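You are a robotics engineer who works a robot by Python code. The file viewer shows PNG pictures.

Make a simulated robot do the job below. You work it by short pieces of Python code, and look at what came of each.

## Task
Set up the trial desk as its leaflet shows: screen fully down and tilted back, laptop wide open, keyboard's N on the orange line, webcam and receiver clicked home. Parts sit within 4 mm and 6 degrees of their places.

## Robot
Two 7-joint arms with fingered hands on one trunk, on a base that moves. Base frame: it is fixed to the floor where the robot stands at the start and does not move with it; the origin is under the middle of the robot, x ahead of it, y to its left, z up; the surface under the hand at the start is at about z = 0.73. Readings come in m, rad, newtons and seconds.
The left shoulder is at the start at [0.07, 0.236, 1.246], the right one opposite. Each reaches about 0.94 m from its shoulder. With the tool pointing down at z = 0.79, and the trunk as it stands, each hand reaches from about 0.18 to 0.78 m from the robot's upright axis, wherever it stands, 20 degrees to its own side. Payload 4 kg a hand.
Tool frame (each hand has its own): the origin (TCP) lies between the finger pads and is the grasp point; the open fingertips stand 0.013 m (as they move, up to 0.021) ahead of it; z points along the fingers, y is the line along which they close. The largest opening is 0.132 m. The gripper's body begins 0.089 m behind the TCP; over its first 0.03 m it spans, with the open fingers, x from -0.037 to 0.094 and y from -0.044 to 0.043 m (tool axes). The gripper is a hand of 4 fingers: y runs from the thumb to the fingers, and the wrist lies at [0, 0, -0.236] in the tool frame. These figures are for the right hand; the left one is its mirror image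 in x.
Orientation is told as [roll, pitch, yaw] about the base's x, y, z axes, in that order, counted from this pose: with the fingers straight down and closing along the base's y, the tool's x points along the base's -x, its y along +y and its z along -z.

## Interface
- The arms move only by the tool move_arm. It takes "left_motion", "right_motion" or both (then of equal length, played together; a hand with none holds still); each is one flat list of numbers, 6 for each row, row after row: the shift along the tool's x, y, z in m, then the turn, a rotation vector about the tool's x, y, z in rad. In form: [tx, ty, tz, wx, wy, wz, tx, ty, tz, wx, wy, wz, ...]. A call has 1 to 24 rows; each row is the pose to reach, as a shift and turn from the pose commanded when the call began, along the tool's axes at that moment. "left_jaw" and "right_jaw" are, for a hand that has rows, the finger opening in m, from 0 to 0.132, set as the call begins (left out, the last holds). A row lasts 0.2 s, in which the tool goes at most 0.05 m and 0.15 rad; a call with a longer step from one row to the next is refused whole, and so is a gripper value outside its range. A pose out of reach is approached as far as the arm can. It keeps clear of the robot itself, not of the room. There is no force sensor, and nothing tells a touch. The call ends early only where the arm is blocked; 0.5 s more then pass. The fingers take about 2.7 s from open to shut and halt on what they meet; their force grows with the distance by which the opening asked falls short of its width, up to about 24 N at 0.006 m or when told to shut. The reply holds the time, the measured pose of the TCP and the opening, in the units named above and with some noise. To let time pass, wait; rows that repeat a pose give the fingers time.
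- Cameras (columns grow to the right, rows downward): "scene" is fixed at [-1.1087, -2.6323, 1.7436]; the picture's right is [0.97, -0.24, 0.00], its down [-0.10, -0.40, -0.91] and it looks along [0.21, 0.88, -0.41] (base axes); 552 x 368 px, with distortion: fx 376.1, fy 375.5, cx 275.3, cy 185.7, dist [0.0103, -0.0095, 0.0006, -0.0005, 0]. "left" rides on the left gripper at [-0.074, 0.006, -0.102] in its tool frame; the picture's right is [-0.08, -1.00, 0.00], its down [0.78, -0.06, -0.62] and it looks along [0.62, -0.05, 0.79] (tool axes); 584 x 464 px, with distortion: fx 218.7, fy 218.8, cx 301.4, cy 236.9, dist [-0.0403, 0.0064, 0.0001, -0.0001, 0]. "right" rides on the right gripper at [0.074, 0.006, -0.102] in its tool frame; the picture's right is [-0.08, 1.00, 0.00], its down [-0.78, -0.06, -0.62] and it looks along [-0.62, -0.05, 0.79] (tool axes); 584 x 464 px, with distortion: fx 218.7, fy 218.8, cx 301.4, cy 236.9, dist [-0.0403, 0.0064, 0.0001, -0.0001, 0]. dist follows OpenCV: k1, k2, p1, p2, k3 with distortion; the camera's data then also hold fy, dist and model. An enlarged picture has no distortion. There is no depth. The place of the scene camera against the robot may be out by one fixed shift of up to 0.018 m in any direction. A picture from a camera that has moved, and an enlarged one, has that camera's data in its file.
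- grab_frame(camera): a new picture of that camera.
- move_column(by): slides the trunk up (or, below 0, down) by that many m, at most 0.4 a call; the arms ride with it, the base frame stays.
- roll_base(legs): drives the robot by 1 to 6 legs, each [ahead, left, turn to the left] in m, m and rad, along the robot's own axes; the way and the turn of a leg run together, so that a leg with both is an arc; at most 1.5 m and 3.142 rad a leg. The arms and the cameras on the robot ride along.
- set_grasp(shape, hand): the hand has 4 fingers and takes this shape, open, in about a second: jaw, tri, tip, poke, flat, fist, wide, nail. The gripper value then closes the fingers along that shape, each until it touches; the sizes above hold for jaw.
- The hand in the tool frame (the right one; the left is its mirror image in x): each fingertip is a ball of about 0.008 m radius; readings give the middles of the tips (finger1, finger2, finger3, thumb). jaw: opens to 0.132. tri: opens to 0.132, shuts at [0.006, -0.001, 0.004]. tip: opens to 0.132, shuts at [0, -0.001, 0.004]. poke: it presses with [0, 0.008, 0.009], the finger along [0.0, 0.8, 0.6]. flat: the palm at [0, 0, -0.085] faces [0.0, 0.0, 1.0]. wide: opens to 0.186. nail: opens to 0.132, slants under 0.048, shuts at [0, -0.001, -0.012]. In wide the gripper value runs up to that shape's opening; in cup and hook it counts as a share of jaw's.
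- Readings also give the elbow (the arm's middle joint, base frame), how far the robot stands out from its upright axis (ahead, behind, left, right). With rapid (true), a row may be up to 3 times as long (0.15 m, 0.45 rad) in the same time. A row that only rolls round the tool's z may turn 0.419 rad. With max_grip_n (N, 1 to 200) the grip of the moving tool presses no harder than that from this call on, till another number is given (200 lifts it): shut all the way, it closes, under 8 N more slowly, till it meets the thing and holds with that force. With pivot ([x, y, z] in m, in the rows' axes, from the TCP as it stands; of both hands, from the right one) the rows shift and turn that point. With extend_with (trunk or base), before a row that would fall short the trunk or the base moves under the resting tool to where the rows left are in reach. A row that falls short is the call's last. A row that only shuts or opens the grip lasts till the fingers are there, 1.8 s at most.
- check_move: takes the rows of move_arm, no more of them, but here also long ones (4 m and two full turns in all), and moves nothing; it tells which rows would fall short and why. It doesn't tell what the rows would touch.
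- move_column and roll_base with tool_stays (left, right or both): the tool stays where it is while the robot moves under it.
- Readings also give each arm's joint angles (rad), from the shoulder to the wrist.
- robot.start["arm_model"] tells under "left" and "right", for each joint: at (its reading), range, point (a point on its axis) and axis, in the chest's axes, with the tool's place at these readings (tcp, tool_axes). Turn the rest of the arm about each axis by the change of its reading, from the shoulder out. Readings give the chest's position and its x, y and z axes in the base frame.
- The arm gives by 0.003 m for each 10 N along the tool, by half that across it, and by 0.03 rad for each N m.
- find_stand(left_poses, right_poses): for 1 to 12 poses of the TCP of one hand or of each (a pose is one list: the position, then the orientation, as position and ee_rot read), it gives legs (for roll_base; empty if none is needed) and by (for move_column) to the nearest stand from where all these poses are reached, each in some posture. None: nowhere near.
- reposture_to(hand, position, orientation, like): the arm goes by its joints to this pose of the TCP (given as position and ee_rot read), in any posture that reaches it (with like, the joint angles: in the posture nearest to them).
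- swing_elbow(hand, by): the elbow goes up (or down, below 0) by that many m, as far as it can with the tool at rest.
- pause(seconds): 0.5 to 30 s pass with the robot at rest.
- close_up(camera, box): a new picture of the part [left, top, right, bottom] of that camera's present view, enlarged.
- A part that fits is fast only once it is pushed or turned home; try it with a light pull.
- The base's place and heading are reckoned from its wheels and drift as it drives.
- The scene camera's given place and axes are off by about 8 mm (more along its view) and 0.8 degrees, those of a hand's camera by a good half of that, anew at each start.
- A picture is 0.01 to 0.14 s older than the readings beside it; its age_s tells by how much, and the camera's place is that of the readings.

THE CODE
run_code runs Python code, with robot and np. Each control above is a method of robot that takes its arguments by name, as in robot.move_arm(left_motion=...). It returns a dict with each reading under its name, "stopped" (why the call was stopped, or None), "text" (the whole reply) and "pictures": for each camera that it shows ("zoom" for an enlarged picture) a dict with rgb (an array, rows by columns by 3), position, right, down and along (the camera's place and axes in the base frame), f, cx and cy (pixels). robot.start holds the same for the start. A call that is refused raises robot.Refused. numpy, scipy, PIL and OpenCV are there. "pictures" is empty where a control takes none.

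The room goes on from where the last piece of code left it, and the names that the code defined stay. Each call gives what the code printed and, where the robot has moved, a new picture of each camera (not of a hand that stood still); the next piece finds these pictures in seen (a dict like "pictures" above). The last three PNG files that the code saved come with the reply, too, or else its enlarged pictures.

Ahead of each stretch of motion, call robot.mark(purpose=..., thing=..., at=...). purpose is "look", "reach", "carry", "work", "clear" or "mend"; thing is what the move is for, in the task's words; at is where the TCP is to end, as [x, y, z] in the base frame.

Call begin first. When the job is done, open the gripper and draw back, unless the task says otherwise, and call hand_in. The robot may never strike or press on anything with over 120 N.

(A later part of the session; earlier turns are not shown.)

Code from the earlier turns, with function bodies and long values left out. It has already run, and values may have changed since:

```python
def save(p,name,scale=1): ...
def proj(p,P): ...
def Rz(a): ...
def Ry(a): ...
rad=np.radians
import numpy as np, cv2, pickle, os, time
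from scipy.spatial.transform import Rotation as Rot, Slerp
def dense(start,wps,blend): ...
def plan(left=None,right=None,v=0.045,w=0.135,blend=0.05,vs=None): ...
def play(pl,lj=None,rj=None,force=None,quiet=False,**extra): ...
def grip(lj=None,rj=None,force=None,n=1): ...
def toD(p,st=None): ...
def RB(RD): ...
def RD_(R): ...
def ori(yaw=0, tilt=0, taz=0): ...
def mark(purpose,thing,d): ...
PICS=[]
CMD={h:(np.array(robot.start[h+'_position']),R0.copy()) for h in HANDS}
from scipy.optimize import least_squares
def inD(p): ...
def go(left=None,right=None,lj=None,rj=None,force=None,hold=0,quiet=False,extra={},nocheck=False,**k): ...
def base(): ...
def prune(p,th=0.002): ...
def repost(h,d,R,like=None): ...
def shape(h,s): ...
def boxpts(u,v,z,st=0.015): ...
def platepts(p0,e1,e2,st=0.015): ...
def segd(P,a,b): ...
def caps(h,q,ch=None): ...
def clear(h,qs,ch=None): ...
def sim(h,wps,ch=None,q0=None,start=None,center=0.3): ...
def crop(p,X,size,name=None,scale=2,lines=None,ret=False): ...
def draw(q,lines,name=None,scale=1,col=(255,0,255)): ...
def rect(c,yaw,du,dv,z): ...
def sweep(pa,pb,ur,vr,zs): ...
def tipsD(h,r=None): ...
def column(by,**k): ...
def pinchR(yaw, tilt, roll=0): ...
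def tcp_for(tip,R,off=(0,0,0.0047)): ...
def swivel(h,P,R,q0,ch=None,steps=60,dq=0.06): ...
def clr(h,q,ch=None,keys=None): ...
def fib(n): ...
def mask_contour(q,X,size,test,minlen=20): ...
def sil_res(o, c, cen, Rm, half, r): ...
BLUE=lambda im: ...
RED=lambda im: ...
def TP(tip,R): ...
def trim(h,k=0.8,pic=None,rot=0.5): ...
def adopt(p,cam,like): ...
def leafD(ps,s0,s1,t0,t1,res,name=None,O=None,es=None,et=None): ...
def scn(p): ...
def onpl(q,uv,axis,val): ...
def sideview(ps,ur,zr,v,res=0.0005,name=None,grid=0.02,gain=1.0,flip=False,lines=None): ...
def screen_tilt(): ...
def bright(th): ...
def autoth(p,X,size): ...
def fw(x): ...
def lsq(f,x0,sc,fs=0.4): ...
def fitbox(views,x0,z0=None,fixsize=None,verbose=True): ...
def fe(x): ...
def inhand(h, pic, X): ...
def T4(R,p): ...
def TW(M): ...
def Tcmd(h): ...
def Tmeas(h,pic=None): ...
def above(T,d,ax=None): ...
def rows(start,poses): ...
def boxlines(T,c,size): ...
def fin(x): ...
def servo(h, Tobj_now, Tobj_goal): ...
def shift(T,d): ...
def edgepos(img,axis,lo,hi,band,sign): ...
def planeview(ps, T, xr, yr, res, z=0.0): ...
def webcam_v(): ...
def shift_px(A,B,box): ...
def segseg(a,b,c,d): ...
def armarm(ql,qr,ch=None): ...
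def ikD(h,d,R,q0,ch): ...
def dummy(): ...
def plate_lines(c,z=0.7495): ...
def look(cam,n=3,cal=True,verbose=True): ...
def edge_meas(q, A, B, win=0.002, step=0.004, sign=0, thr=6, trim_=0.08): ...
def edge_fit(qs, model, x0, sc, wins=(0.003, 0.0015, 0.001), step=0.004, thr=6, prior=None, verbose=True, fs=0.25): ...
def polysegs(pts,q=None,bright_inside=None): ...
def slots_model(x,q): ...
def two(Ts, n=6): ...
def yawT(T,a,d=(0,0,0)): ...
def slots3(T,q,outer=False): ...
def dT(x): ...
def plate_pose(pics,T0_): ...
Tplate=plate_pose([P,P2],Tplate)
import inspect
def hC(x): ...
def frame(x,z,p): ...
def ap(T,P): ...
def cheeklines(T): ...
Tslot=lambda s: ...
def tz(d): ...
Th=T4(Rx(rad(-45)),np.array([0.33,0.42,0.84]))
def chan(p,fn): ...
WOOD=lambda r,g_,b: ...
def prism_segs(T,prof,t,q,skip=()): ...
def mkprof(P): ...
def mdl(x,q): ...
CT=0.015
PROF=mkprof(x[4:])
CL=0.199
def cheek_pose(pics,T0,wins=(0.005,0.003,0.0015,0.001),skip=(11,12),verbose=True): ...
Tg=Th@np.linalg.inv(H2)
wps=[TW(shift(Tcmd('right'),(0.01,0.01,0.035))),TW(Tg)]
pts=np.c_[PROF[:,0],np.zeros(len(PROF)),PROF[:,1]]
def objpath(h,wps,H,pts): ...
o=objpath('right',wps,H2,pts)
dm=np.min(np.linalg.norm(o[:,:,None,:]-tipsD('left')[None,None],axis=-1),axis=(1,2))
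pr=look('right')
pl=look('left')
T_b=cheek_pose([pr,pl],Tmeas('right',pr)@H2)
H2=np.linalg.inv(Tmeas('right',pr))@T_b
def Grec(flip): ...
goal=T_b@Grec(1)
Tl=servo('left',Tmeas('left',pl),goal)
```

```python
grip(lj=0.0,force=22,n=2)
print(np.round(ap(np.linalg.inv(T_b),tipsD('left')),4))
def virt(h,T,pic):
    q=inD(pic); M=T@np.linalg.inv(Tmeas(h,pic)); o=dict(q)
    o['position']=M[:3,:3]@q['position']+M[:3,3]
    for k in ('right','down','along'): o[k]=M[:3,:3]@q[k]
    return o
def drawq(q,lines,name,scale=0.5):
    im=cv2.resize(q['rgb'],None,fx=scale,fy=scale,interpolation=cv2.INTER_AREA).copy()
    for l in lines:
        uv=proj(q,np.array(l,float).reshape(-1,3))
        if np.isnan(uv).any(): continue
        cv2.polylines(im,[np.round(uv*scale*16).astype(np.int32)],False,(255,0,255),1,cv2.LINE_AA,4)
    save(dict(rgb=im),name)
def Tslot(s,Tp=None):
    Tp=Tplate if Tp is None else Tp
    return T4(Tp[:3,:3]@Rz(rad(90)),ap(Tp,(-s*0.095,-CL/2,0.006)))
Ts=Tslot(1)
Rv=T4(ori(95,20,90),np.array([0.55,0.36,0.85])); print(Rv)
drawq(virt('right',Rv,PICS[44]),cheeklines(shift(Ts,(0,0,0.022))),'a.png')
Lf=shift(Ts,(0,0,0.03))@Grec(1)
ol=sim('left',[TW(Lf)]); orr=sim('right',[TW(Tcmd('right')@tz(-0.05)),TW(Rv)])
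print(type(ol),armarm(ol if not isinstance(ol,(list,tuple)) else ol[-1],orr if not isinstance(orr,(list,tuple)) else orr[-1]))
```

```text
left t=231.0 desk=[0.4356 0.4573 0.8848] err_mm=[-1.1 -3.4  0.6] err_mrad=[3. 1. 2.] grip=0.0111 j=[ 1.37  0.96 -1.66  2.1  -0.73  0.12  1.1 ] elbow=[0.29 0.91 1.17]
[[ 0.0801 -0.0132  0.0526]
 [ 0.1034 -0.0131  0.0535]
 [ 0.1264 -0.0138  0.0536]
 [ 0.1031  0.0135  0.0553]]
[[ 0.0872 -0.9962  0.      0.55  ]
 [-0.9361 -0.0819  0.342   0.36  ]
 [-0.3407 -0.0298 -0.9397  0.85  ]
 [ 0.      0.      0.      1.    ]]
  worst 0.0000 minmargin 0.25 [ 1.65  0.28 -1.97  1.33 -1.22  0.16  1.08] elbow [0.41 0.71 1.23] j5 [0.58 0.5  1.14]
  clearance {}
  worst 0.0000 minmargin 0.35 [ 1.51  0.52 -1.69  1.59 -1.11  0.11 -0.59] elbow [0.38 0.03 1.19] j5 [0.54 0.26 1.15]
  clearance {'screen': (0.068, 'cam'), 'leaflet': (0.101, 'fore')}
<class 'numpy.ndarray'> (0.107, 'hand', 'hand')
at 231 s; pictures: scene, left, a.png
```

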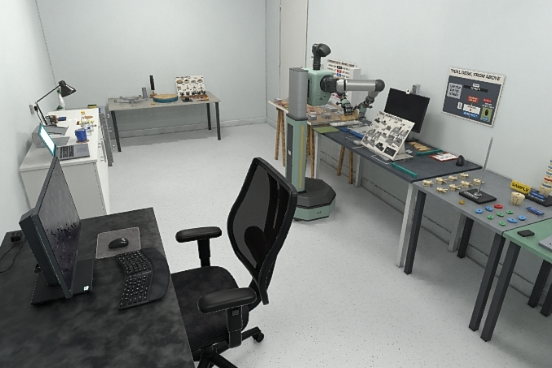

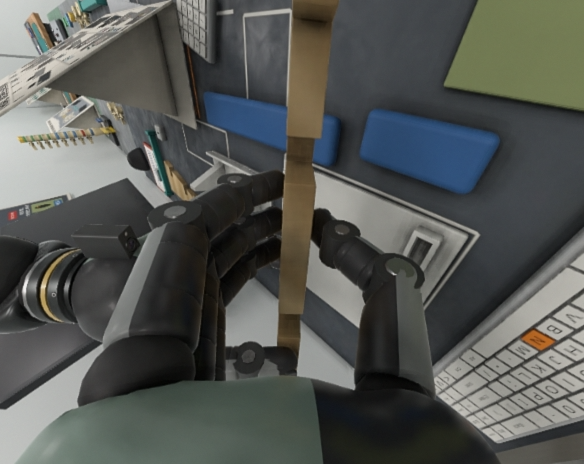

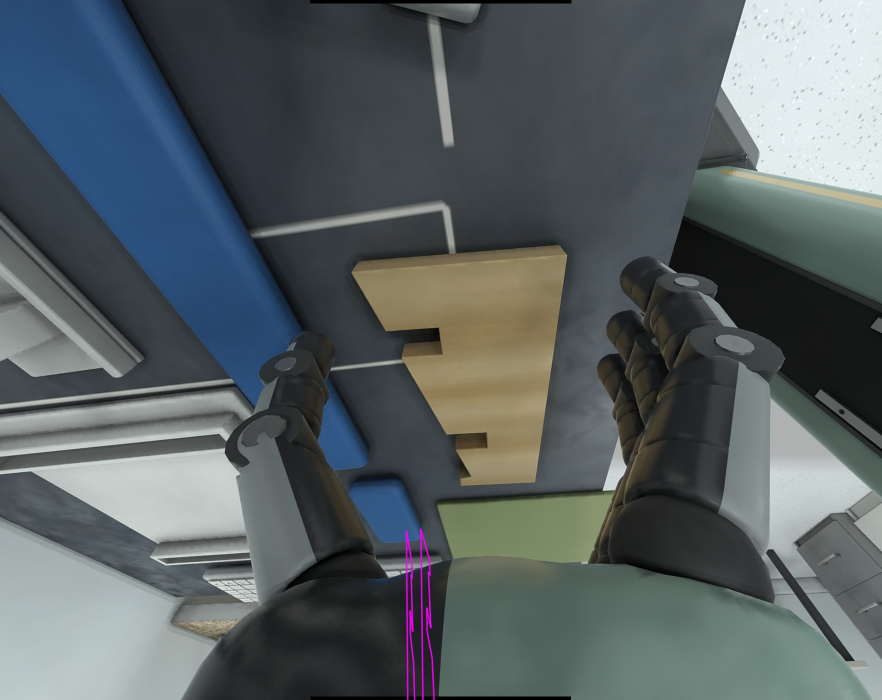

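```python
def mount(h,pic):   # pic must be current
    q=inD(pic); Ti=np.linalg.inv(Tmeas(h,pic))
    return dict(position=ap(Ti,q['position']),**{k:Ti[:3,:3]@q[k] for k in ('right','down','along')})
MNT={'right':mount('right',pr)}
pl=look('left'); MNT['left']=mount('left',pl); print(MNT)
def virt(h,T,pic):
    o=dict(inD(pic)); o['position']=ap(T,MNT[h]['position'])
    for k in ('right','down','along'): o[k]=T[:3,:3]@MNT[h][k]
    return o
Rv=T4(ori(92,22,90),np.array([0.56,0.385,0.835]))
drawq(virt('right',Rv,PICS[44]),cheeklines(shift(Ts,(0,0,0.022))),'a.png')
orr=sim('right',[TW(Tcmd('right')@tz(-0.05)),TW(Rv)])
ol=sim('left',[TW(shift(Ts,(0,0,0.0))@Grec(1))])
print(armarm(ol,orr))
```

```text
pic 50 left n 38 ['holdu0', 'holdu1', 'holdv1', 'kb', 'numu0', 'numv0', 'orange', 'standu0', 'standv1'] e [-0.5 -0.4  0.1 -0.1 -0.1 -0.6] stand [199.1   2.5   6.7] z 0.7307
{'right': {'position': array([ 0.078 ,  0.0007, -0.1058]), 'right': array([-0.0817,  0.9967,  0.0007]), 'down': array([-0.7836, -0.0639, -0.6179]), 'along': array([-0.6158, -0.051 ,  0.7862])}, 'left': {'position': array([-0.0755,  0.0024, -0.1054]), 'right': array([-0.0779, -0.9969, -0.0055]), 'down': array([ 0.7832, -0.0578, -0.6191]), 'along': array([ 0.6169, -0.0526,  0.7853])}}
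  worst 0.0000 minmargin 0.37 [ 1.45  0.46 -1.66  1.5  -1.09  0.1  -0.57] elbow [0.39 0.05 1.17] j5 [0.55 0.27 1.13]
  clearance {'screen': (0.068, 'cam'), 'leaflet': (0.1, 'fore')}
  worst 0.0000 minmargin 0.25 [ 1.58  0.27 -1.95  1.28 -1.21  0.11  1.04] elbow [0.41 0.71 1.21] j5 [0.58 0.51 1.11]
  clearance {}
(0.085, 'hand', 'hand')
at 231 s; pictures: z.png, a.png
```

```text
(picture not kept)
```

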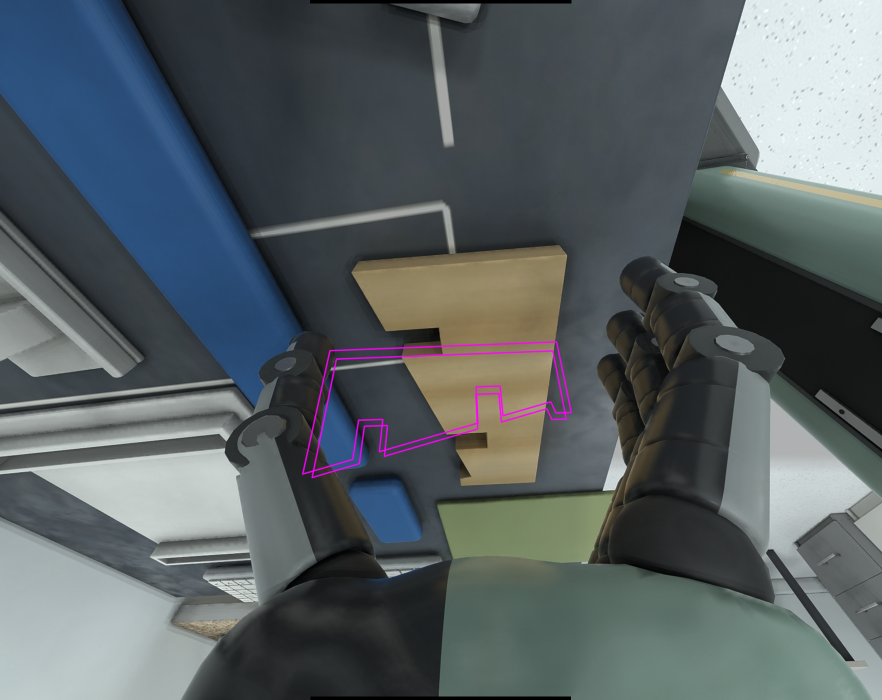

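```python
def planT(left=None,right=None,**k):
    p=plan(left=left,right=right,**k)
    return {h:[T4(RB(np.eye(3)).T@R_,toD(P_)) for (P_,R_) in p[h]] for h in p}
def fingerpts(o):
    a=o/2
    return np.array([(x,a+0.008,0.005) for x in(-0.023,0,0.023)]+[(x,min(a+0.03,0.075),-0.03) for x in(-0.023,0.023)]+[(0,-a-0.01,0.004),(0,-min(a+0.03,0.078),-0.03)])
def dist_cheek(P,T):
    c=ap(np.linalg.inv(T),P); d=np.maximum(np.abs(c-np.array([0.1,0,0.052]))-np.array([0.1,0.0075,0.052]),0); return np.linalg.norm(d,axis=1).min()
HL1=np.linalg.inv(Tmeas('left',pl))@T_b
Rv=T4(ori(92,22,90),np.array([0.572,0.385,0.84]))
Tgoal=shift(Ts,(0,0,0.018+0.012))
Lg=servo('left',T_b,Tgoal)
mark('clear','wooden cheek 1',Rv[:3,3])
grip(rj=0.122,n=1)
go(right=[TW(Tcmd('right')@tz(-0.045))],v=0.03)
lw=[TW(shift(Lg,(-0.015,0,0.04))),TW(Lg)]; rw=[TW(Rv)]
pp=planT(lw,rw)
print(np.round([dist_cheek(ap(R_,fingerpts(0.122)),L_@HL1) for L_,R_ in zip(pp['left'],pp['right'])],3))
print(np.round([ap(L_@HL1,pts)[:,2].min() for L_ in pp['left']],3))
```

```text
right t=232.6 desk=[0.5085 0.4437 0.8813] err_mm=[ 1.3 -3.6  2.2] err_mrad=[ 0. -1. -6.] grip=0.1227 j=[ 1.63  0.6  -2.    1.79 -0.44  0.28 -1.9 ] elbow=[ 0.37 -0.    1.22]
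right t=233.5 desk=[0.5097 0.413  0.9116] err_mm=[ 0.9 -2.6  0.6] err_mrad=[ 1.  0. -6.] grip=0.1229 j=[ 1.7   0.7  -2.    1.85 -0.48  0.33 -1.9 ] elbow=[ 0.35 -0.02  1.24]
[0.04  0.036 0.034 0.034 0.037 0.041 0.048 0.057 0.068 0.08  0.093 0.105 0.101 0.1  ]
[0.84  0.837 0.833 0.829 0.825 0.821 0.818 0.815 0.812 0.809 0.806 0.792 0.774 0.768]
at 233 s; pictures: scene, right
```

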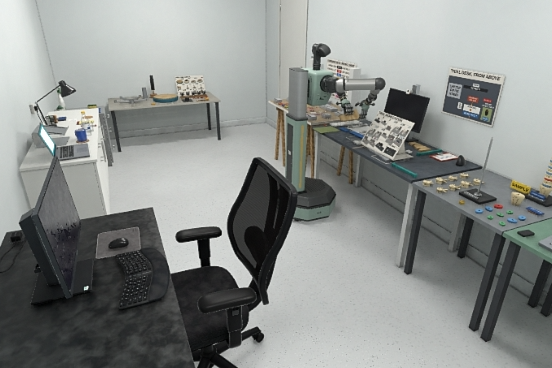

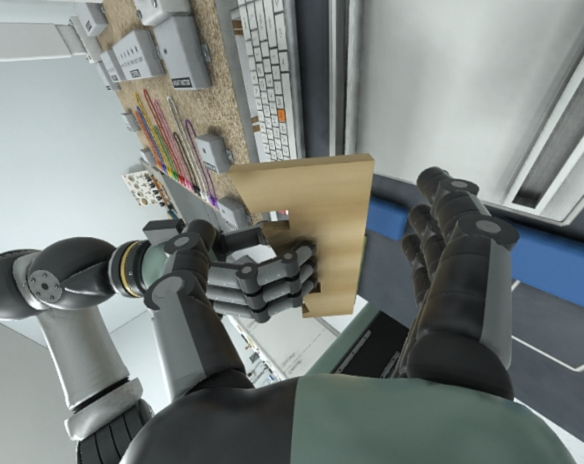

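```python
dd=[np.linalg.norm(ap(R_,fingerpts(0.122))[:,None]-ap(L_,np.r_[fingerpts(0.015),fingerpts(0.06)*[1,1,2]])[None],axis=-1).min() for L_,R_ in zip(pp['left'],pp['right'])]
print(np.round(dd,3)); assert min(dd)>0.035
mark('carry','wooden cheek 1',Lg[:3,3])
go(left=lw,right=rw,v=0.04)
pl=look('left'); pr=look('right')
T_c=cheek_pose([pr,pl],Tmeas('left',pl)@HL1)
Tp=plate_pose([pr,pl],Tplate)
print(np.round(np.linalg.inv(Tslot(1,Tp))@T_c,4))
sl=[rect((0.095*s,0),0,0.0158,0.2005,0.024) for s in (-1,1)]
sl=[ap(Tp,np.array(l)) for l in sl]
draw(pr,cheeklines(T_c)+sl,'a.png',0.8); draw(pl,cheeklines(T_c)+sl,'b.png',0.8)
```

```text
[0.051 0.052 0.052 0.051 0.051 0.052 0.055 0.056 0.059 0.066 0.076 0.084 0.086 0.087]
left t=237.2 desk=[0.5858 0.5106 0.8282] err_mm=[-1.6 -2.5  1.2] err_mrad=[ 3. -2.  2.] grip=0.0112 j=[ 1.68  0.28 -2.    1.37 -1.2   0.18  1.12] elbow=[0.41 0.71 1.24]
right t=237.2 desk=[0.5726 0.3832 0.8411] err_mm=[ 1.  -1.6  1.1] err_mrad=[ 5.  0. -1.] grip=0.1229 j=[ 1.58  0.45 -1.84  1.51 -0.96  0.21 -0.51] elbow=[0.39 0.05 1.21]
pic 51 left n 8 ['standv1'] e [-0.2 -0.2  0.8  0.  -0.3 -0.1] stand [199.1   2.5   6.7] z 0.7308
pic 52 right n 0 [] e [0. 0. 0. 0. 0. 0.] stand [199.1   2.5   6.7] z 0.7308
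edgefit [-0.0006  0.002   0.0008  0.045   0.0074  0.002 ] n 288 inl 265 median 0.09
  cheek [0.4814 0.5123 0.7712] xyz deg [2.66 0.62 0.58]
edgefit [-0.0003  0.0004  0.0011  0.0058 -0.015   0.0027] n 288 inl 286 median 0.14
  plate [0.5829 0.4167 0.7317] [  0.1242  -0.7513 -89.4349]
[[ 0.9999  0.0003  0.013  -0.001 ]
 [ 0.0005  0.9982 -0.0595  0.0011]
 [-0.013   0.0595  0.9981  0.035 ]
 [ 0.      0.      0.      1.    ]]
at 237 s; pictures: scene, right, left, z.png, a.png, b.png
```

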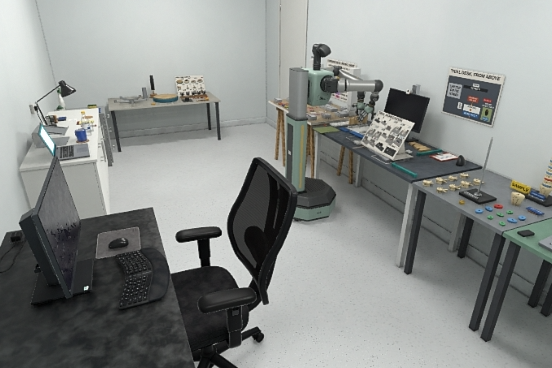

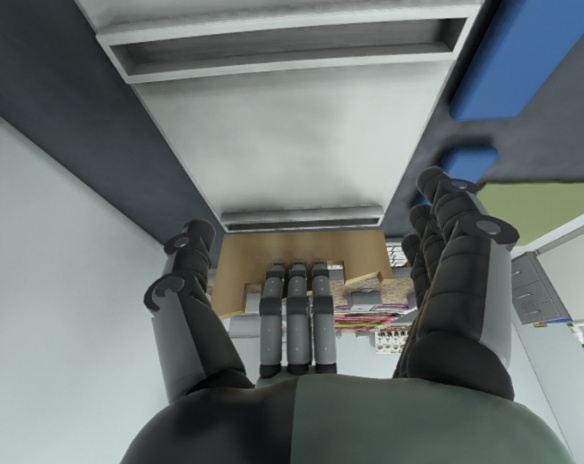

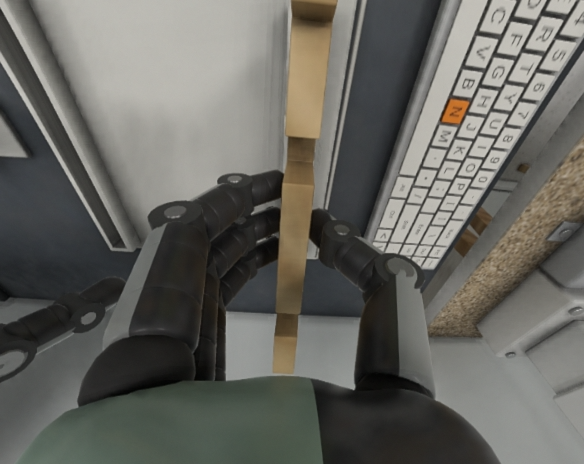

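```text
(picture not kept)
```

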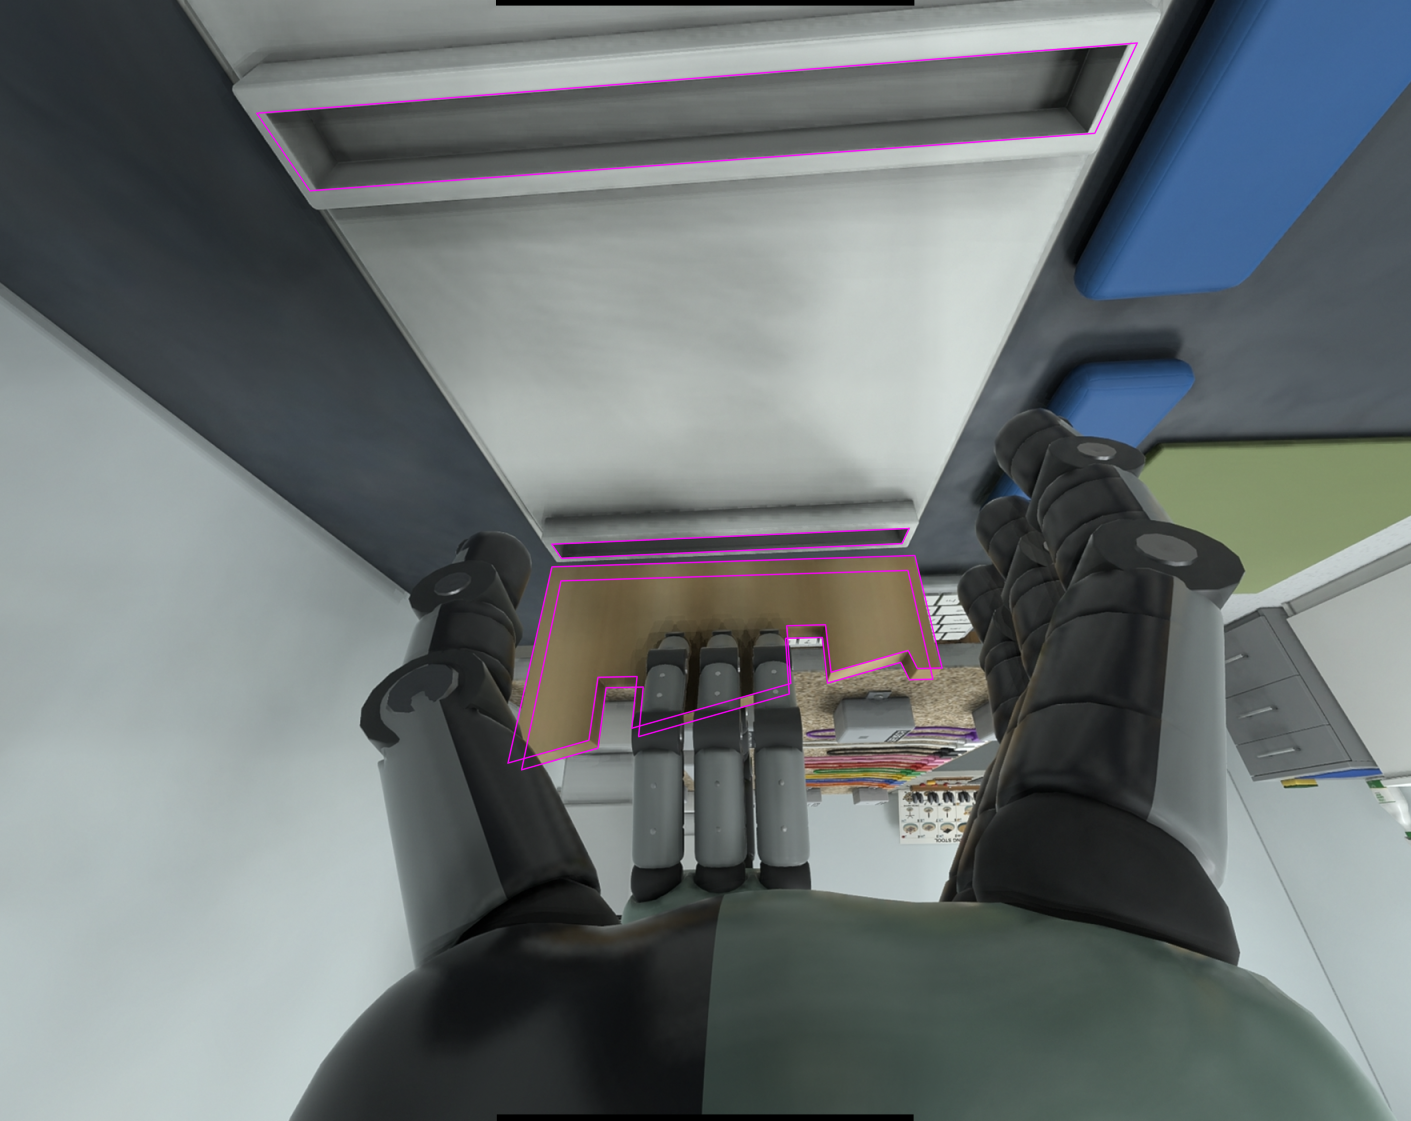

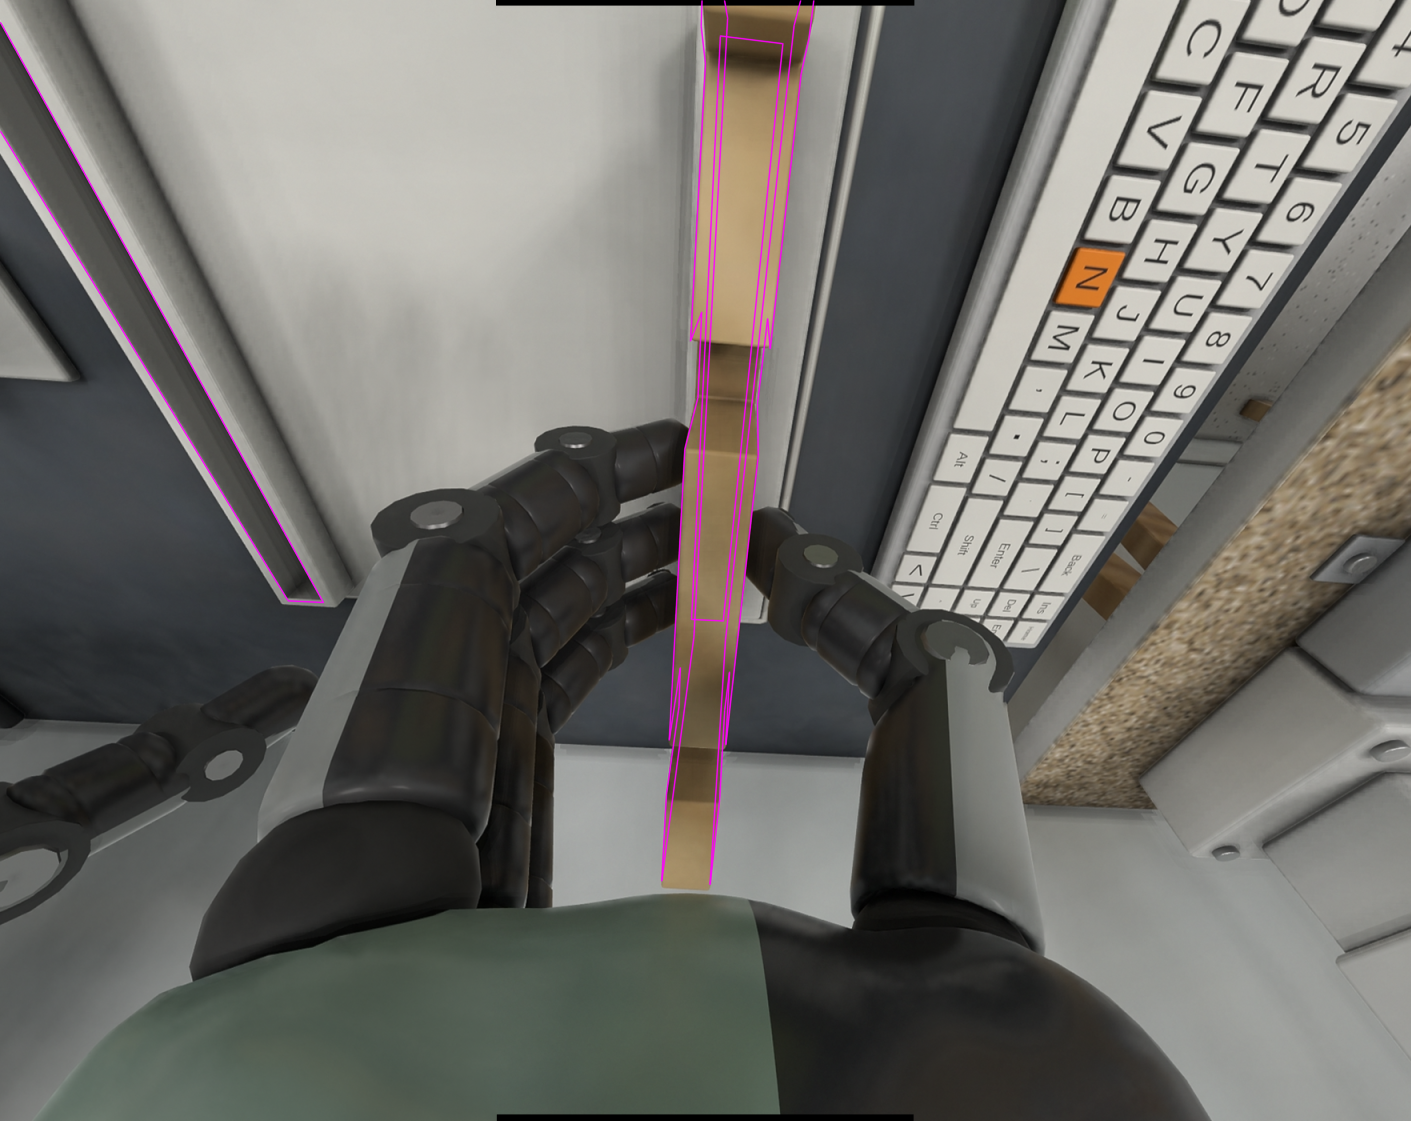

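```python
crop(pr,ap(Tp,(0.095,-0.1,0.02)),0.05,'a.png',scale=3)
crop(pr,ap(Tp,(0.095,0.1,0.02)),0.05,'b.png',scale=3)
crop(pr,ap(Tp,(-0.095,0.0,0.03)),0.26,'c.png',scale=2.2)
```

```text
at 237 s; pictures: a.png, b.png, c.png
```

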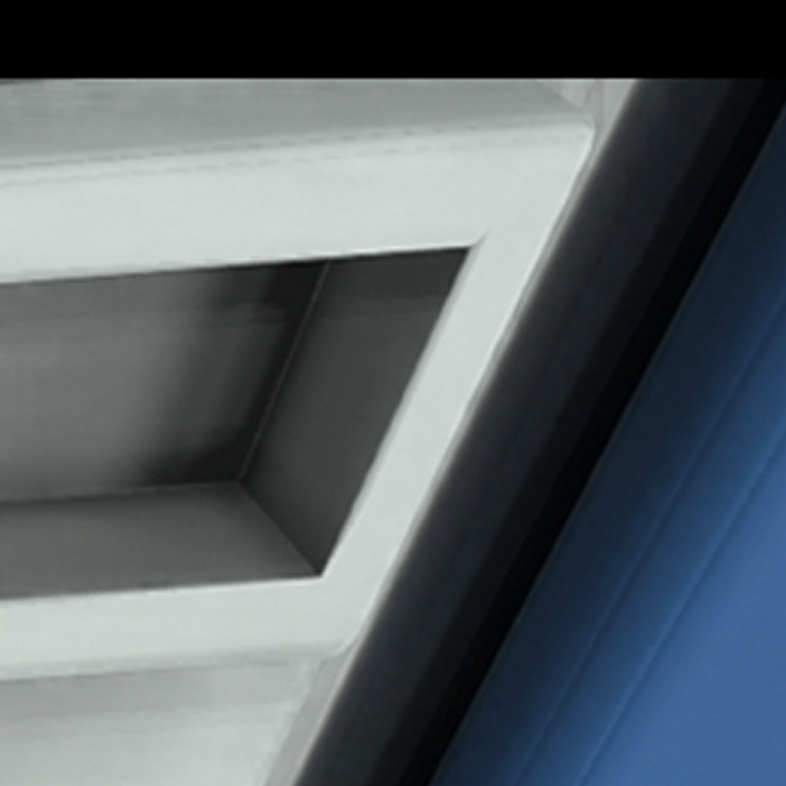

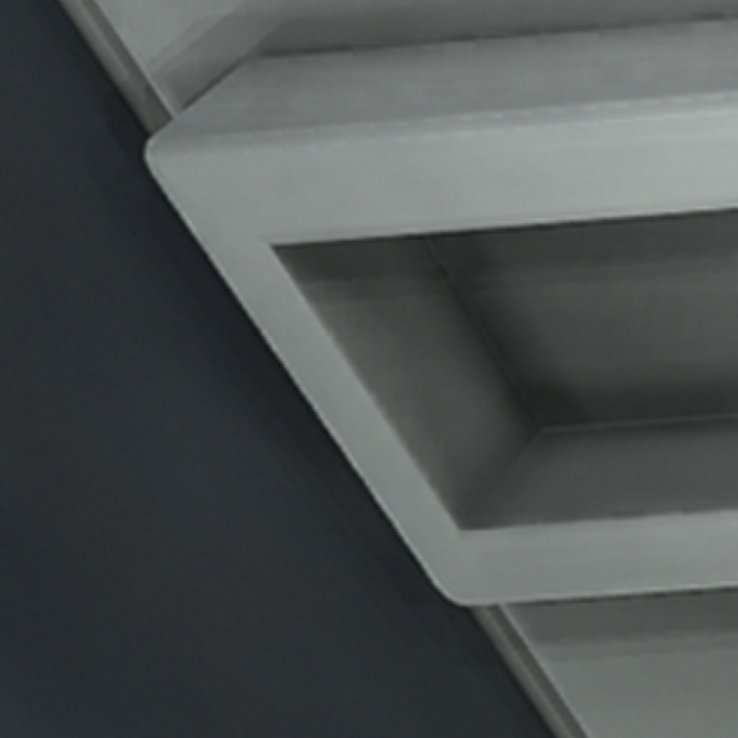

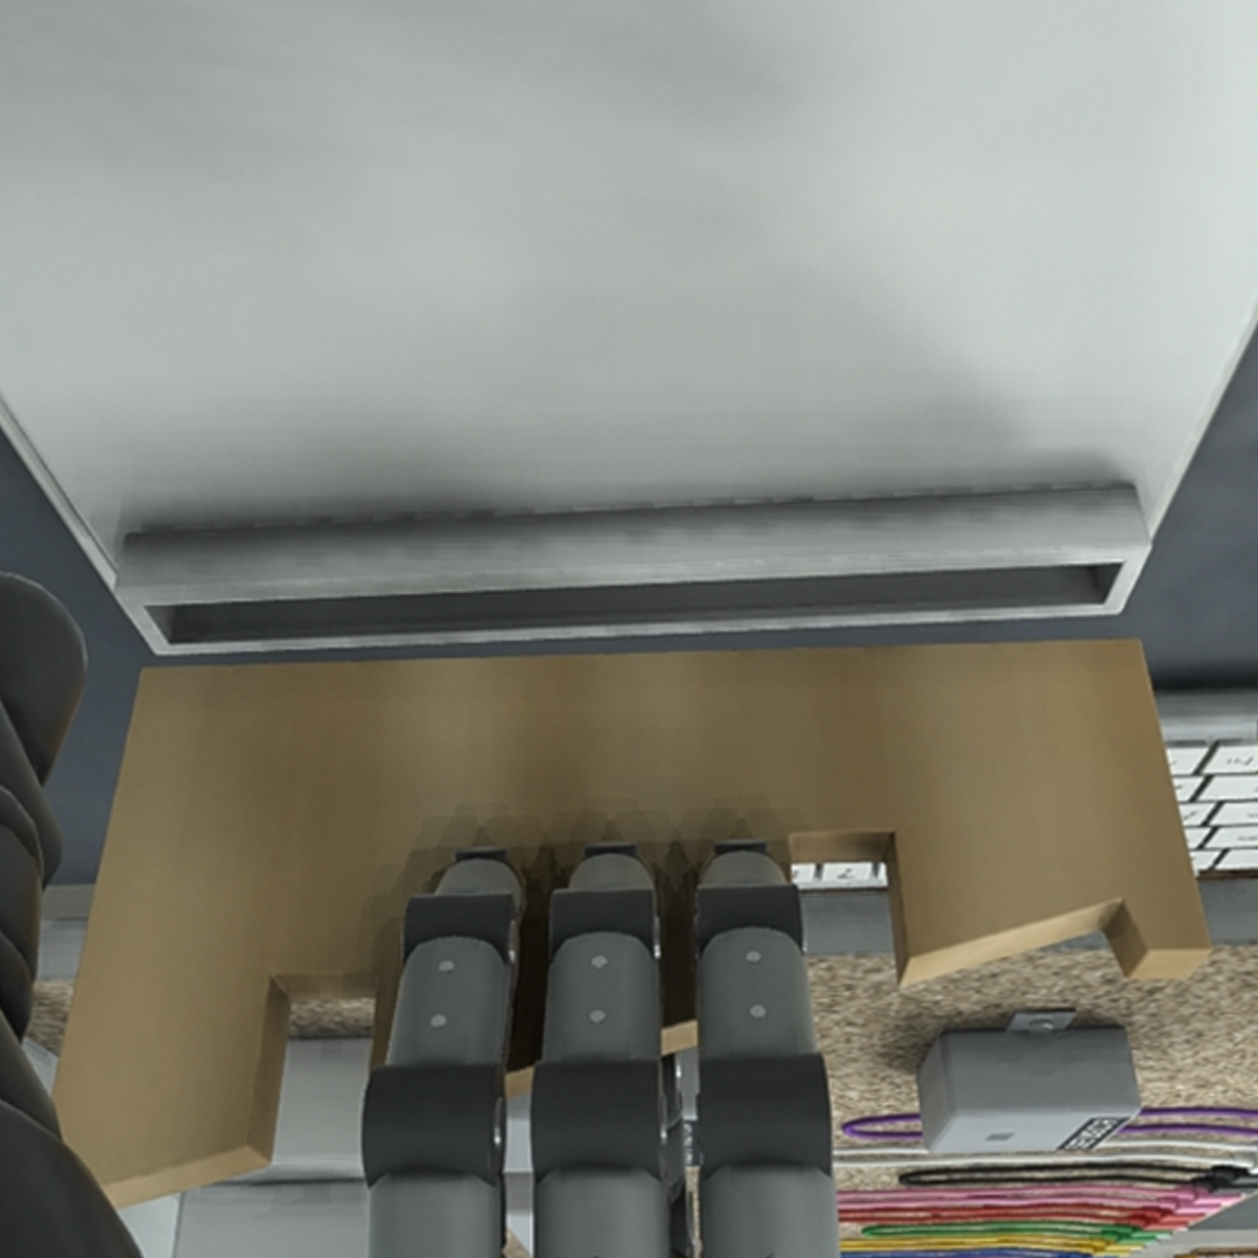

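```python
q_=inD(pr); s_=slots3(Tp,q_)[0]; m_=edge_meas(q_,s_[0],s_[1],0.002,0.004,s_[2]); print(type(m_),len(m_),m_[0])
def camadj(q,e):
    o=dict(q); R_=Rot.from_rotvec(e[3:]).as_matrix(); o['position']=q['position']+e[:3]
    for k in ('right','down','along'): o[k]=R_@q[k]
    return o
def bundle(pics,models,x0,sc,wins=(0.003,0.0015,0.001),csig=(0.0007,0.002),step=0.003,thr=6,sig=0.35,verbose=True,prior=None):
    """models: list of (fn(x,q,i)->segs, channel or None). returns x, cam corrections"""
    qs=[inD(p) for p in pics]; n=len(x0); sc=np.array(sc,float)
    ch=[[ (q if c is None else chan(q,c)) for _,c in models] for q in qs]
    x=np.array(x0,float); E=np.zeros((len(qs),6)); cs=np.r_[[csig[0]]*3,[csig[1]]*3]
    for win in wins:
        obs=[]
        for i,q in enumerate(qs):
            for m,(fn,_) in enumerate(models):
                qa=camadj(ch[i][m],E[i]); qref=camadj(q,E[i])
                for k,(A,B,s) in enumerate(fn(x,qref,i)):
                    ms=edge_meas(qa,A,B,win,step,s,thr)
                    if 'gray' in qa: ch[i][m]['gray']=qa['gray']
                    if len(ms): obs.append((i,m,k,np.array([np.ravel(a[0]) if isinstance(a,tuple) else a for a in ms])))
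        refs=[camadj(q,E[i]) for i,q in enumerate(qs)]
        def f(z):
            xx=x+z[:n]*sc; EE=E+z[n:].reshape(-1,6)*cs; r=[]; cache={}
            qa=[camadj(q,EE[i]) for i,q in enumerate(qs)]
            for i,m,k,uv in obs:
                if (i,m) not in cache: cache[i,m]=models[m][0](xx,refs[i],i)
                if k>=len(cache[i,m]): r.append(np.zeros(len(uv))); continue
                A,B,_=cache[i,m][k]; q=qa[i]
                nn=np.cross(A-q['position'],B-q['position']); nn/=np.linalg.norm(nn)
                d=((uv[:,0]-q['cx'])/q['f'])[:,None]*q['right']+((uv[:,1]-q['cy'])/q['f'])[:,None]*q['down']+q['along']
                d/=np.linalg.norm(d,axis=1)[:,None]
                r.append((d@nn)*q['f']/sig/np.sqrt(max(1,len(uv)/8)))
            r=np.concatenate(r); r=np.sign(r)*np.sqrt(np.log1p(r*r))
            pri=[] if prior is None else prior(xx)
            return np.r_[r,(EE/cs).ravel(),z[:n]*0.01,pri]
        s=least_squares(f,np.zeros(n+6*len(qs)),max_nfev=40)
        x=x+s.x[:n]*sc; E=E+s.x[n:].reshape(-1,6)*cs
    if verbose:
        try: sd=np.sqrt(np.diag(np.linalg.inv(s.jac.T@s.jac)))[:n]*sc
        except Exception: sd=np.zeros(n)
        print(' x',np.round(x,5)); print(' sd',np.round(sd,5)); print(' cams',np.round(E*1000,1).tolist(),'n',sum(len(o[3]) for o in obs),'med',np.round(np.median(np.abs(s.fun[:-(6*len(qs)+n)])),2))
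    return x,E
def plateT(x): return T4(Rz(rad(-90)+x[2]),np.array([x[0],x[1],0.7305]))
def plate_model(x,q,i):
    T=plateT(x); sep,w,L,h=x[3:7]; out=[]
    for s in (-1,1):
        P=np.array([(s*sep-w/2,-L/2,h),(s*sep+w/2,-L/2,h),(s*sep+w/2,L/2,h),(s*sep-w/2,L/2,h),(s*sep-w/2,-L/2,h)])
        out+=polysegs(ap(T,P),q,False)
    return out
xp,E=bundle([PICS[k] for k in (41,42,45,49,50,52)],[(plate_model,None)],[0.5825,0.4164,0.007,0.095,0.0158,0.2,0.024],[0.001,0.001,0.005,0.001,0.001,0.001,0.001])
```

```text
<class 'list'> 49 (np.float64(0.08), array([724.0729, 678.4166]))
Traceback (most recent call last):
  File "code103", line 49, in <module>
    xp,E=bundle([PICS[k] for k in (41,42,45,49,50,52)],[(plate_model,None)],[0.5825,0.4164,0.007,0.095,0.0158,0.2,0.024],[0.001,0.001,0.005,0.001,0.001,0.001,0.001])
         ~~~~~~^^^^^^^^^^^^^^^^^^^^^^^^^^^^^^^^^^^^^^^^^^^^^^^^^^^^^^^^^^^^^^^^^^^^^^^^^^^^^^^^^^^^^^^^^^^^^^^^^^^^^^^^^^^^^^^^^^^^^^^^^^^^^^^^^^^^^^^^^^^^^^^^^^^^^^
  File "code103", line 35, in bundle
    s=least_squares(f,np.zeros(n+6*len(qs)),max_nfev=40)
  File "code103", line 29, in f
    d=((uv[:,0]-q['cx'])/q['f'])[:,None]*q['right']+((uv[:,1]-q['cy'])/q['f'])[:,None]*q['down']+q['along']
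                                                      ~~^^^^^
IndexError: index 1 is out of bounds for axis 1 with size 1
at 237 s; pictures: none, as the robot has not moved
```

```python
_edge_meas=edge_meas
def bundle(pics,models,x0,sc,wins=(0.003,0.0015,0.001),csig=(0.0007,0.002),step=0.003,thr=6,sig=0.35,verbose=True,prior=None):
    qs=[inD(p) for p in pics]; n=len(x0); sc=np.array(sc,float)
    ch=[[ (dict(q) if c is None else chan(q,c)) for _,c in models] for q in qs]
    x=np.array(x0,float); E=np.zeros((len(qs),6)); cs=np.r_[[csig[0]]*3,[csig[1]]*3]
    for win in wins:
        obs=[]; refs=[camadj(q,E[i]) for i,q in enumerate(qs)]
        for i,q in enumerate(qs):
            for m,(fn,_) in enumerate(models):
                qa=camadj(ch[i][m],E[i])
                for k,(A,B,s) in enumerate(fn(x,refs[i],i)):
                    ms=edge_meas(qa,A,B,win,step,s,thr)
                    if len(ms): obs.append((i,m,k,np.array([a[1] for a in ms])))
                if 'gray' in qa: ch[i][m]['gray']=qa['gray']
        def f(z):
            xx=x+z[:n]*sc; EE=E+z[n:].reshape(-1,6)*cs; r=[]; cache={}
            qa=[camadj(q,EE[i]) for i,q in enumerate(qs)]
            for i,m,k,uv in obs:
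                if (i,m) not in cache: cache[i,m]=models[m][0](xx,refs[i],i)
                if k>=len(cache[i,m]): r.append(np.zeros(len(uv))); continue
                A,B,_=cache[i,m][k]; q=qa[i]
                nn=np.cross(A-q['position'],B-q['position']); nn/=np.linalg.norm(nn)
                d=((uv[:,0]-q['cx'])/q['f'])[:,None]*q['right']+((uv[:,1]-q['cy'])/q['f'])[:,None]*q['down']+q['along']
                d/=np.linalg.norm(d,axis=1)[:,None]
                rr=(d@nn)*q['f']/sig; r.append(np.sign(rr)*np.sqrt(np.log1p(rr*rr))/np.sqrt(max(1,len(uv)/8)))
            r=np.concatenate(r)
            pri=[] if prior is None else prior(xx)
            return np.r_[r,pri,(EE/cs).ravel(),z[:n]*0.01]
        s=least_squares(f,np.zeros(n+6*len(qs)),max_nfev=40,diff_step=None)
        x=x+s.x[:n]*sc; E=E+s.x[n:].reshape(-1,6)*cs
    if verbose:
        try: sd=np.sqrt(np.diag(np.linalg.inv(s.jac.T@s.jac)))[:n]*sc
        except Exception: sd=np.zeros(n)
        print(' x',np.round(x,5).tolist()); print(' sd',np.round(sd,5).tolist()); print(' cams',np.round(E*1000,1).tolist(),'n',sum(len(o[3]) for o in obs),'med',np.round(np.median(np.abs(s.fun[:-(6*len(qs)+n)])),2))
    return x,E
xp,E=bundle([PICS[k] for k in (41,42,45,49,50,52)],[(plate_model,None)],[0.5825,0.4164,0.007,0.095,0.0158,0.2,0.024],[0.001,0.001,0.005,0.001,0.001,0.001,0.001])
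```

```text
x [0.58232, 0.41697, 0.00899, 0.09478, 0.01564, 0.20022, 0.02466]
 sd [0.00041, 0.00033, 0.00082, 0.00015, 4e-05, 0.00034, 0.00051]
 cams [[-0.1, 0.5, -0.1, -1.4, 0.3, -0.1], [0.0, 0.4, -0.1, 0.5, -0.6, 0.3], [-0.3, 0.1, 0.3, -0.0, -0.3, 0.7], [-0.1, -0.1, 0.0, 0.3, 0.1, 0.9], [0.9, -0.2, -1.1, 2.7, 0.5, -0.2], [-0.4, -0.8, 1.0, 0.0, 1.9, -0.9]] n 995 med 0.09
at 237 s; pictures: none, as the robot has not moved
```

```python
def plate_outer(T,q,a,b,h=0.0055):
    c=ap(np.linalg.inv(T),q['position']); P=np.array([(-a,-b,h),(a,-b,h),(a,b,h),(-a,b,h),(-a,-b,h)])
    sg=polysegs(ap(T,P),q,True); ok=[c[1]>-b+0.01,c[0]<a-0.01,c[1]<b-0.01,c[0]>-a+0.01]
    return [s for s,o in zip(sg,ok) if o]
def pm2(x,q,i): return plate_model(x,q,i)+plate_outer(plateT(x),q,x[7],x[8])
xp,E=bundle([PICS[k] for k in (41,42,45,49,50,51,52)],[(pm2,None)],np.r_[xp[:7],0.125,0.114],[0.001,0.001,0.005]+[0.001]*6,wins=(0.002,0.0012,0.0008))
PG=xp[3:].copy()
def slotT(x,s): return plateT(x)@T4(Rz(rad(90)),np.array([-s*PG[0],-CL/2,0.006]))
def cheek_vs_slot(pics,T0,s,xp0):
    mp=lambda x,q,i: pm2(np.r_[x[:3],PG],q,i)
    mc=lambda x,q,i: prism_segs(slotT(x,s)@rel0@dT(x[3:9]),PROF,CT,q,skip=(11,12))
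    rel0=np.linalg.inv(slotT(xp0,s))@T0
    x,E=bundle(pics,[(mp,None),(mc,WOOD)],np.r_[xp0[:3],np.zeros(6)],[0.001,0.001,0.005]+[0.001]*3+[0.005]*3,wins=(0.003,0.0012,0.0008),csig=(0.001,0.003),prior=lambda x:(x[:3]-xp0[:3])/np.array([0.001,0.001,0.004]))
    rel=rel0@dT(x[3:9]); print(' low corner',np.round(ap(rel,(0,0,0))*1000,2),'high corner',np.round((ap(rel,(CL,0,0))-[CL,0,0])*1000,2),'deg',np.round(np.degrees(Rot.from_matrix(rel[:3,:3]).as_rotvec()),2))
    return rel,x[:3]
rel,xq=cheek_vs_slot([pl,pr],T_c,1,xp)
```

```text
x [0.58336, 0.41654, 0.00865, 0.0953, 0.01574, 0.20145, 0.02218, 0.12554, 0.11361]
 sd [0.00034, 0.00031, 0.00075, 0.0001, 4e-05, 0.00022, 0.00011, 0.00013, 0.00014]
 cams [[0.6, 1.0, -1.1, -0.4, -1.2, 0.1], [-0.2, -0.6, -0.7, -1.0, 0.0, -0.7], [-0.4, 0.9, -0.0, 0.5, 0.6, 0.5], [-0.3, -0.4, -0.5, 3.7, -0.1, 1.1], [-0.4, 0.5, -0.2, 0.6, 1.4, 0.8], [0.5, 0.6, -1.7, 3.0, 0.9, 0.7], [0.2, -2.0, -0.4, -0.5, 0.7, -1.6]] n 1956 med 0.1
 x [0.58293, 0.41756, 0.00914, 0.00072, -0.00099, -0.00091, -0.01405, 0.00022, -0.00486]
 sd [0.00059, 0.00058, 0.0018, 9e-05, 0.00012, 0.00012, 0.0012, 0.00097, 0.00074]
 cams [[0.5, -0.1, -1.5, 8.0, 0.1, 1.2], [-0.1, -0.9, -0.4, -0.5, 1.1, -1.1]] n 890 med 0.19
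 low corner [-0.96  0.44 33.73] high corner [-0.97 -0.22 31.5 ] deg [ 1.86  0.64 -0.2 ]
at 237 s; pictures: none, as the robot has not moved
```

```python
def pm2(x,q,i): return plate_model(x,q,i)+plate_outer(plateT(x),q,x[7],x[8],x[9])
xp,E=bundle([PICS[k] for k in (40,41,42,44,45,49,50,51,52)],[(pm2,None)],np.r_[xp[:6],0.024,0.125,0.114,0.007],[0.001,0.001,0.005]+[0.001]*7,wins=(0.002,0.0012,0.0008))
PG=xp[3:].copy()
rel,xq=cheek_vs_slot([pl,pr],T_c,1,xp)
rel_r,_=cheek_vs_slot([pr],T_c,1,xp)
```

```text
x [0.5826, 0.41664, 0.00901, 0.09483, 0.01565, 0.20032, 0.02446, 0.1247, 0.11273, 0.00827]
 sd [0.00032, 0.00027, 0.00065, 0.00011, 3e-05, 0.00026, 0.00037, 0.00017, 0.00018, 0.00042]
 cams [[0.1, 0.3, -0.2, -1.3, -0.1, 0.1], [0.1, 0.3, -0.2, -1.4, -0.0, 0.0], [0.1, 0.1, -0.1, -0.2, -1.1, 0.0], [-0.0, 0.3, 0.4, -1.7, -0.2, 0.2], [0.0, 0.1, 0.2, -0.7, 0.3, 0.4], [0.1, -1.0, -0.4, 1.9, -0.6, 1.0], [-0.1, 0.3, 0.2, -0.8, -0.6, 0.0], [0.1, 0.6, -0.7, 0.6, 1.1, 0.7], [-0.4, -1.2, 0.9, 0.0, 1.0, -1.3]] n 2582 med 0.1
 x [0.5827, 0.41706, 0.00974, -7e-05, -0.00055, 0.00046, -0.01724, -0.00092, -0.00446]
 sd [0.00059, 0.00058, 0.0018, 9e-05, 8e-05, 0.00013, 0.00122, 0.00099, 0.00061]
 cams [[0.3, 0.3, -0.2, 3.6, 1.5, 1.5], [-0.4, -0.7, 0.9, -0.1, -0.2, -0.9]] n 916 med 0.19
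 low corner [-0.93  1.21 35.13] high corner [-0.94  0.55 33.13] deg [ 1.67  0.57 -0.2 ]
 x [0.58274, 0.41723, 0.00999, -0.0, -0.00041, 0.00062, -0.01143, 8e-05, -0.00355]
 sd [0.00074, 0.00071, 0.00235, 0.0001, 0.00032, 0.00017, 0.00349, 0.00138, 0.0022]
 cams [[-0.1, -0.6, 0.9, 0.1, 0.8, -0.4]] n 526 med 0.16
 low corner [-0.87  1.35 35.29] high corner [-0.88  0.88 33.1 ] deg [ 2.01  0.63 -0.15]
at 237 s; pictures: none, as the robot has not moved
```

```python
def relgoal(hz,tilt,dx=0.0,dy=0.0):
    R_=Ry(rad(tilt)); p=np.array([CL+dx,dy,0.0185+hz])-R_@np.array([CL,0,0]); return T4(R_,p)
St=slotT(xq,1)
Lg=servo('left',St@rel,St@relgoal(0.002,0.7))
go(left=[TW(Lg)],v=0.012,hold=1)
pl=look('left'); pr=look('right')
rel,xq=cheek_vs_slot([pl,pr],St@relgoal(0.002,0.7),1,xp)
```

```text
left t=237.9 desk=[0.5881 0.5102 0.8152] err_mm=[-0.1 -3.3  0.6] err_mrad=[ 8.  3. -1.] grip=0.0112 j=[ 1.66  0.29 -2.01  1.35 -1.16  0.18  1.1 ] elbow=[0.41 0.72 1.23]
pic 53 left n 8 ['standv1'] e [ 0.3 -0.   0.2  0.   0.5  0.1] stand [199.    2.5   6.7] z 0.7307
pic 54 right n 0 [] e [0. 0. 0. 0. 0. 0.] stand [199.    2.5   6.7] z 0.7307
 x [0.58311, 0.41719, 0.00961, 0.00078, 0.00028, -0.00021, 0.00362, 0.00144, -0.00242]
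 sd [0.00059, 0.00058, 0.0018, 9e-05, 8e-05, 0.00016, 0.00123, 0.00107, 0.00058]
 cams [[-0.1, 0.2, 1.9, 2.9, 0.7, 2.1], [-0.4, -0.7, 1.0, 0.0, -1.6, -1.9]] n 801 med 0.16
 low corner [ 0.83  0.63 22.71] high corner [ 0.81  0.29 19.99] deg [ 0.21  0.78 -0.1 ]
at 238 s; pictures: scene, left, z.png
```

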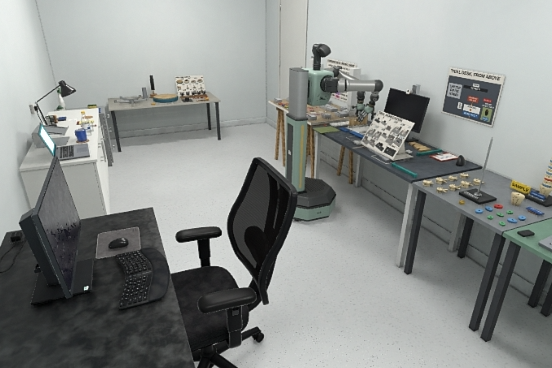

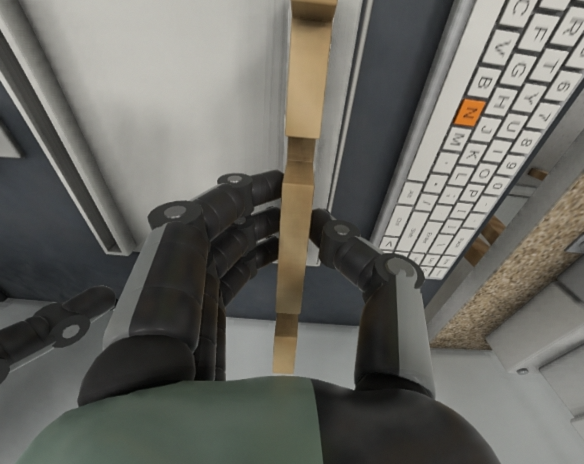

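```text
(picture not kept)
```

```python
St=slotT(xq,1); Tn=St@rel
w1=servo('left',Tn,St@relgoal(0.0008,0.7,-0.0002,0)); w2=servo('left',Tn,St@relgoal(-0.0055,0.5,-0.0001,0))
def rowsgo(h,Ts_,lj=None,rj=None,force=None):
    return play({h:[TW(T) for T in Ts_]},lj=lj,rj=rj,force=force)
def interpT(A,B,n): 
    sl=Slerp([0,1],Rot.from_matrix([A[:3,:3],B[:3,:3]])); return [T4(sl(t).as_matrix(),A[:3,3]*(1-t)+B[:3,3]*t) for t in np.arange(1,n+1)/n]
rowsgo('left',[w1,w1]+interpT(w1,w2,3))
pl=look('left'); pr=look('right')
crop(pr,ap(St,(0.1,0.0,0.03)),0.26,'c.png',scale=2.2)
rel,xq=cheek_vs_slot([pl,pr],St@relgoal(-0.003,0.6),1,xp)
```

```text
left t=239.3 desk=[0.588  0.5124 0.8069] err_mm=[ 0.4 -0.8 -0.2] err_mrad=[ 1.  3. -3.] grip=0.0111 j=[ 1.65  0.29 -2.02  1.35 -1.14  0.18  1.1 ] elbow=[0.41 0.72 1.23]
pic 55 left n 8 ['standv1'] e [ 0.2 -0.   0.   0.   0.3  0. ] stand [199.    2.4   6.7] z 0.7307
pic 56 right n 0 [] e [0. 0. 0. 0. 0. 0.] stand [199.    2.4   6.7] z 0.7307
 x [0.58343, 0.41658, 0.00876, 1e-05, -0.0006, -0.00323, -0.00223, -0.00451, 0.00131]
 sd [0.0006, 0.0006, 0.00182, 0.00013, 9e-05, 0.00025, 0.00166, 0.00133, 0.00069]
 cams [[-0.5, -0.5, 2.1, 3.5, -0.9, 2.3], [-0.4, 0.5, 1.5, -11.2, -2.4, -2.3]] n 612 med 0.16
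 low corner [ 0.44 -0.12 14.35] high corner [ 0.44  0.26 13.16] deg [-0.13  0.34  0.11]
at 239 s; pictures: scene, left, z.png, c.png
```

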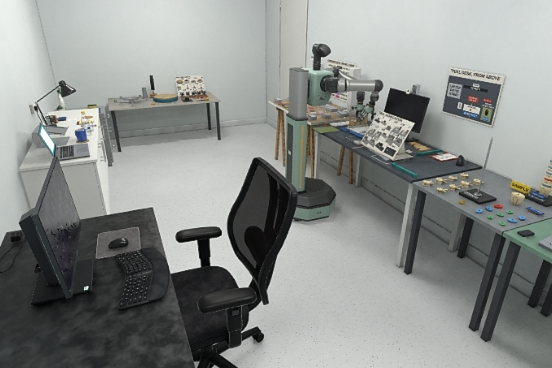

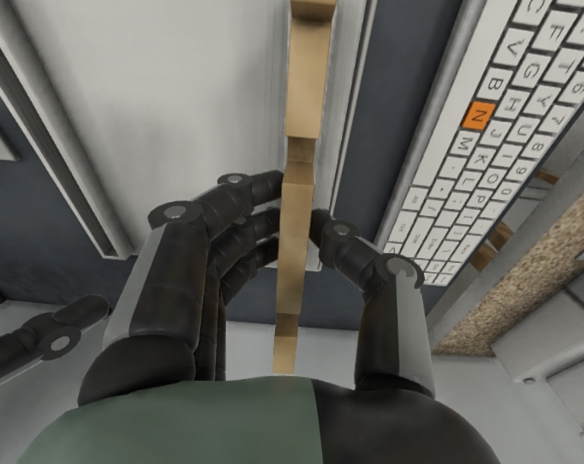

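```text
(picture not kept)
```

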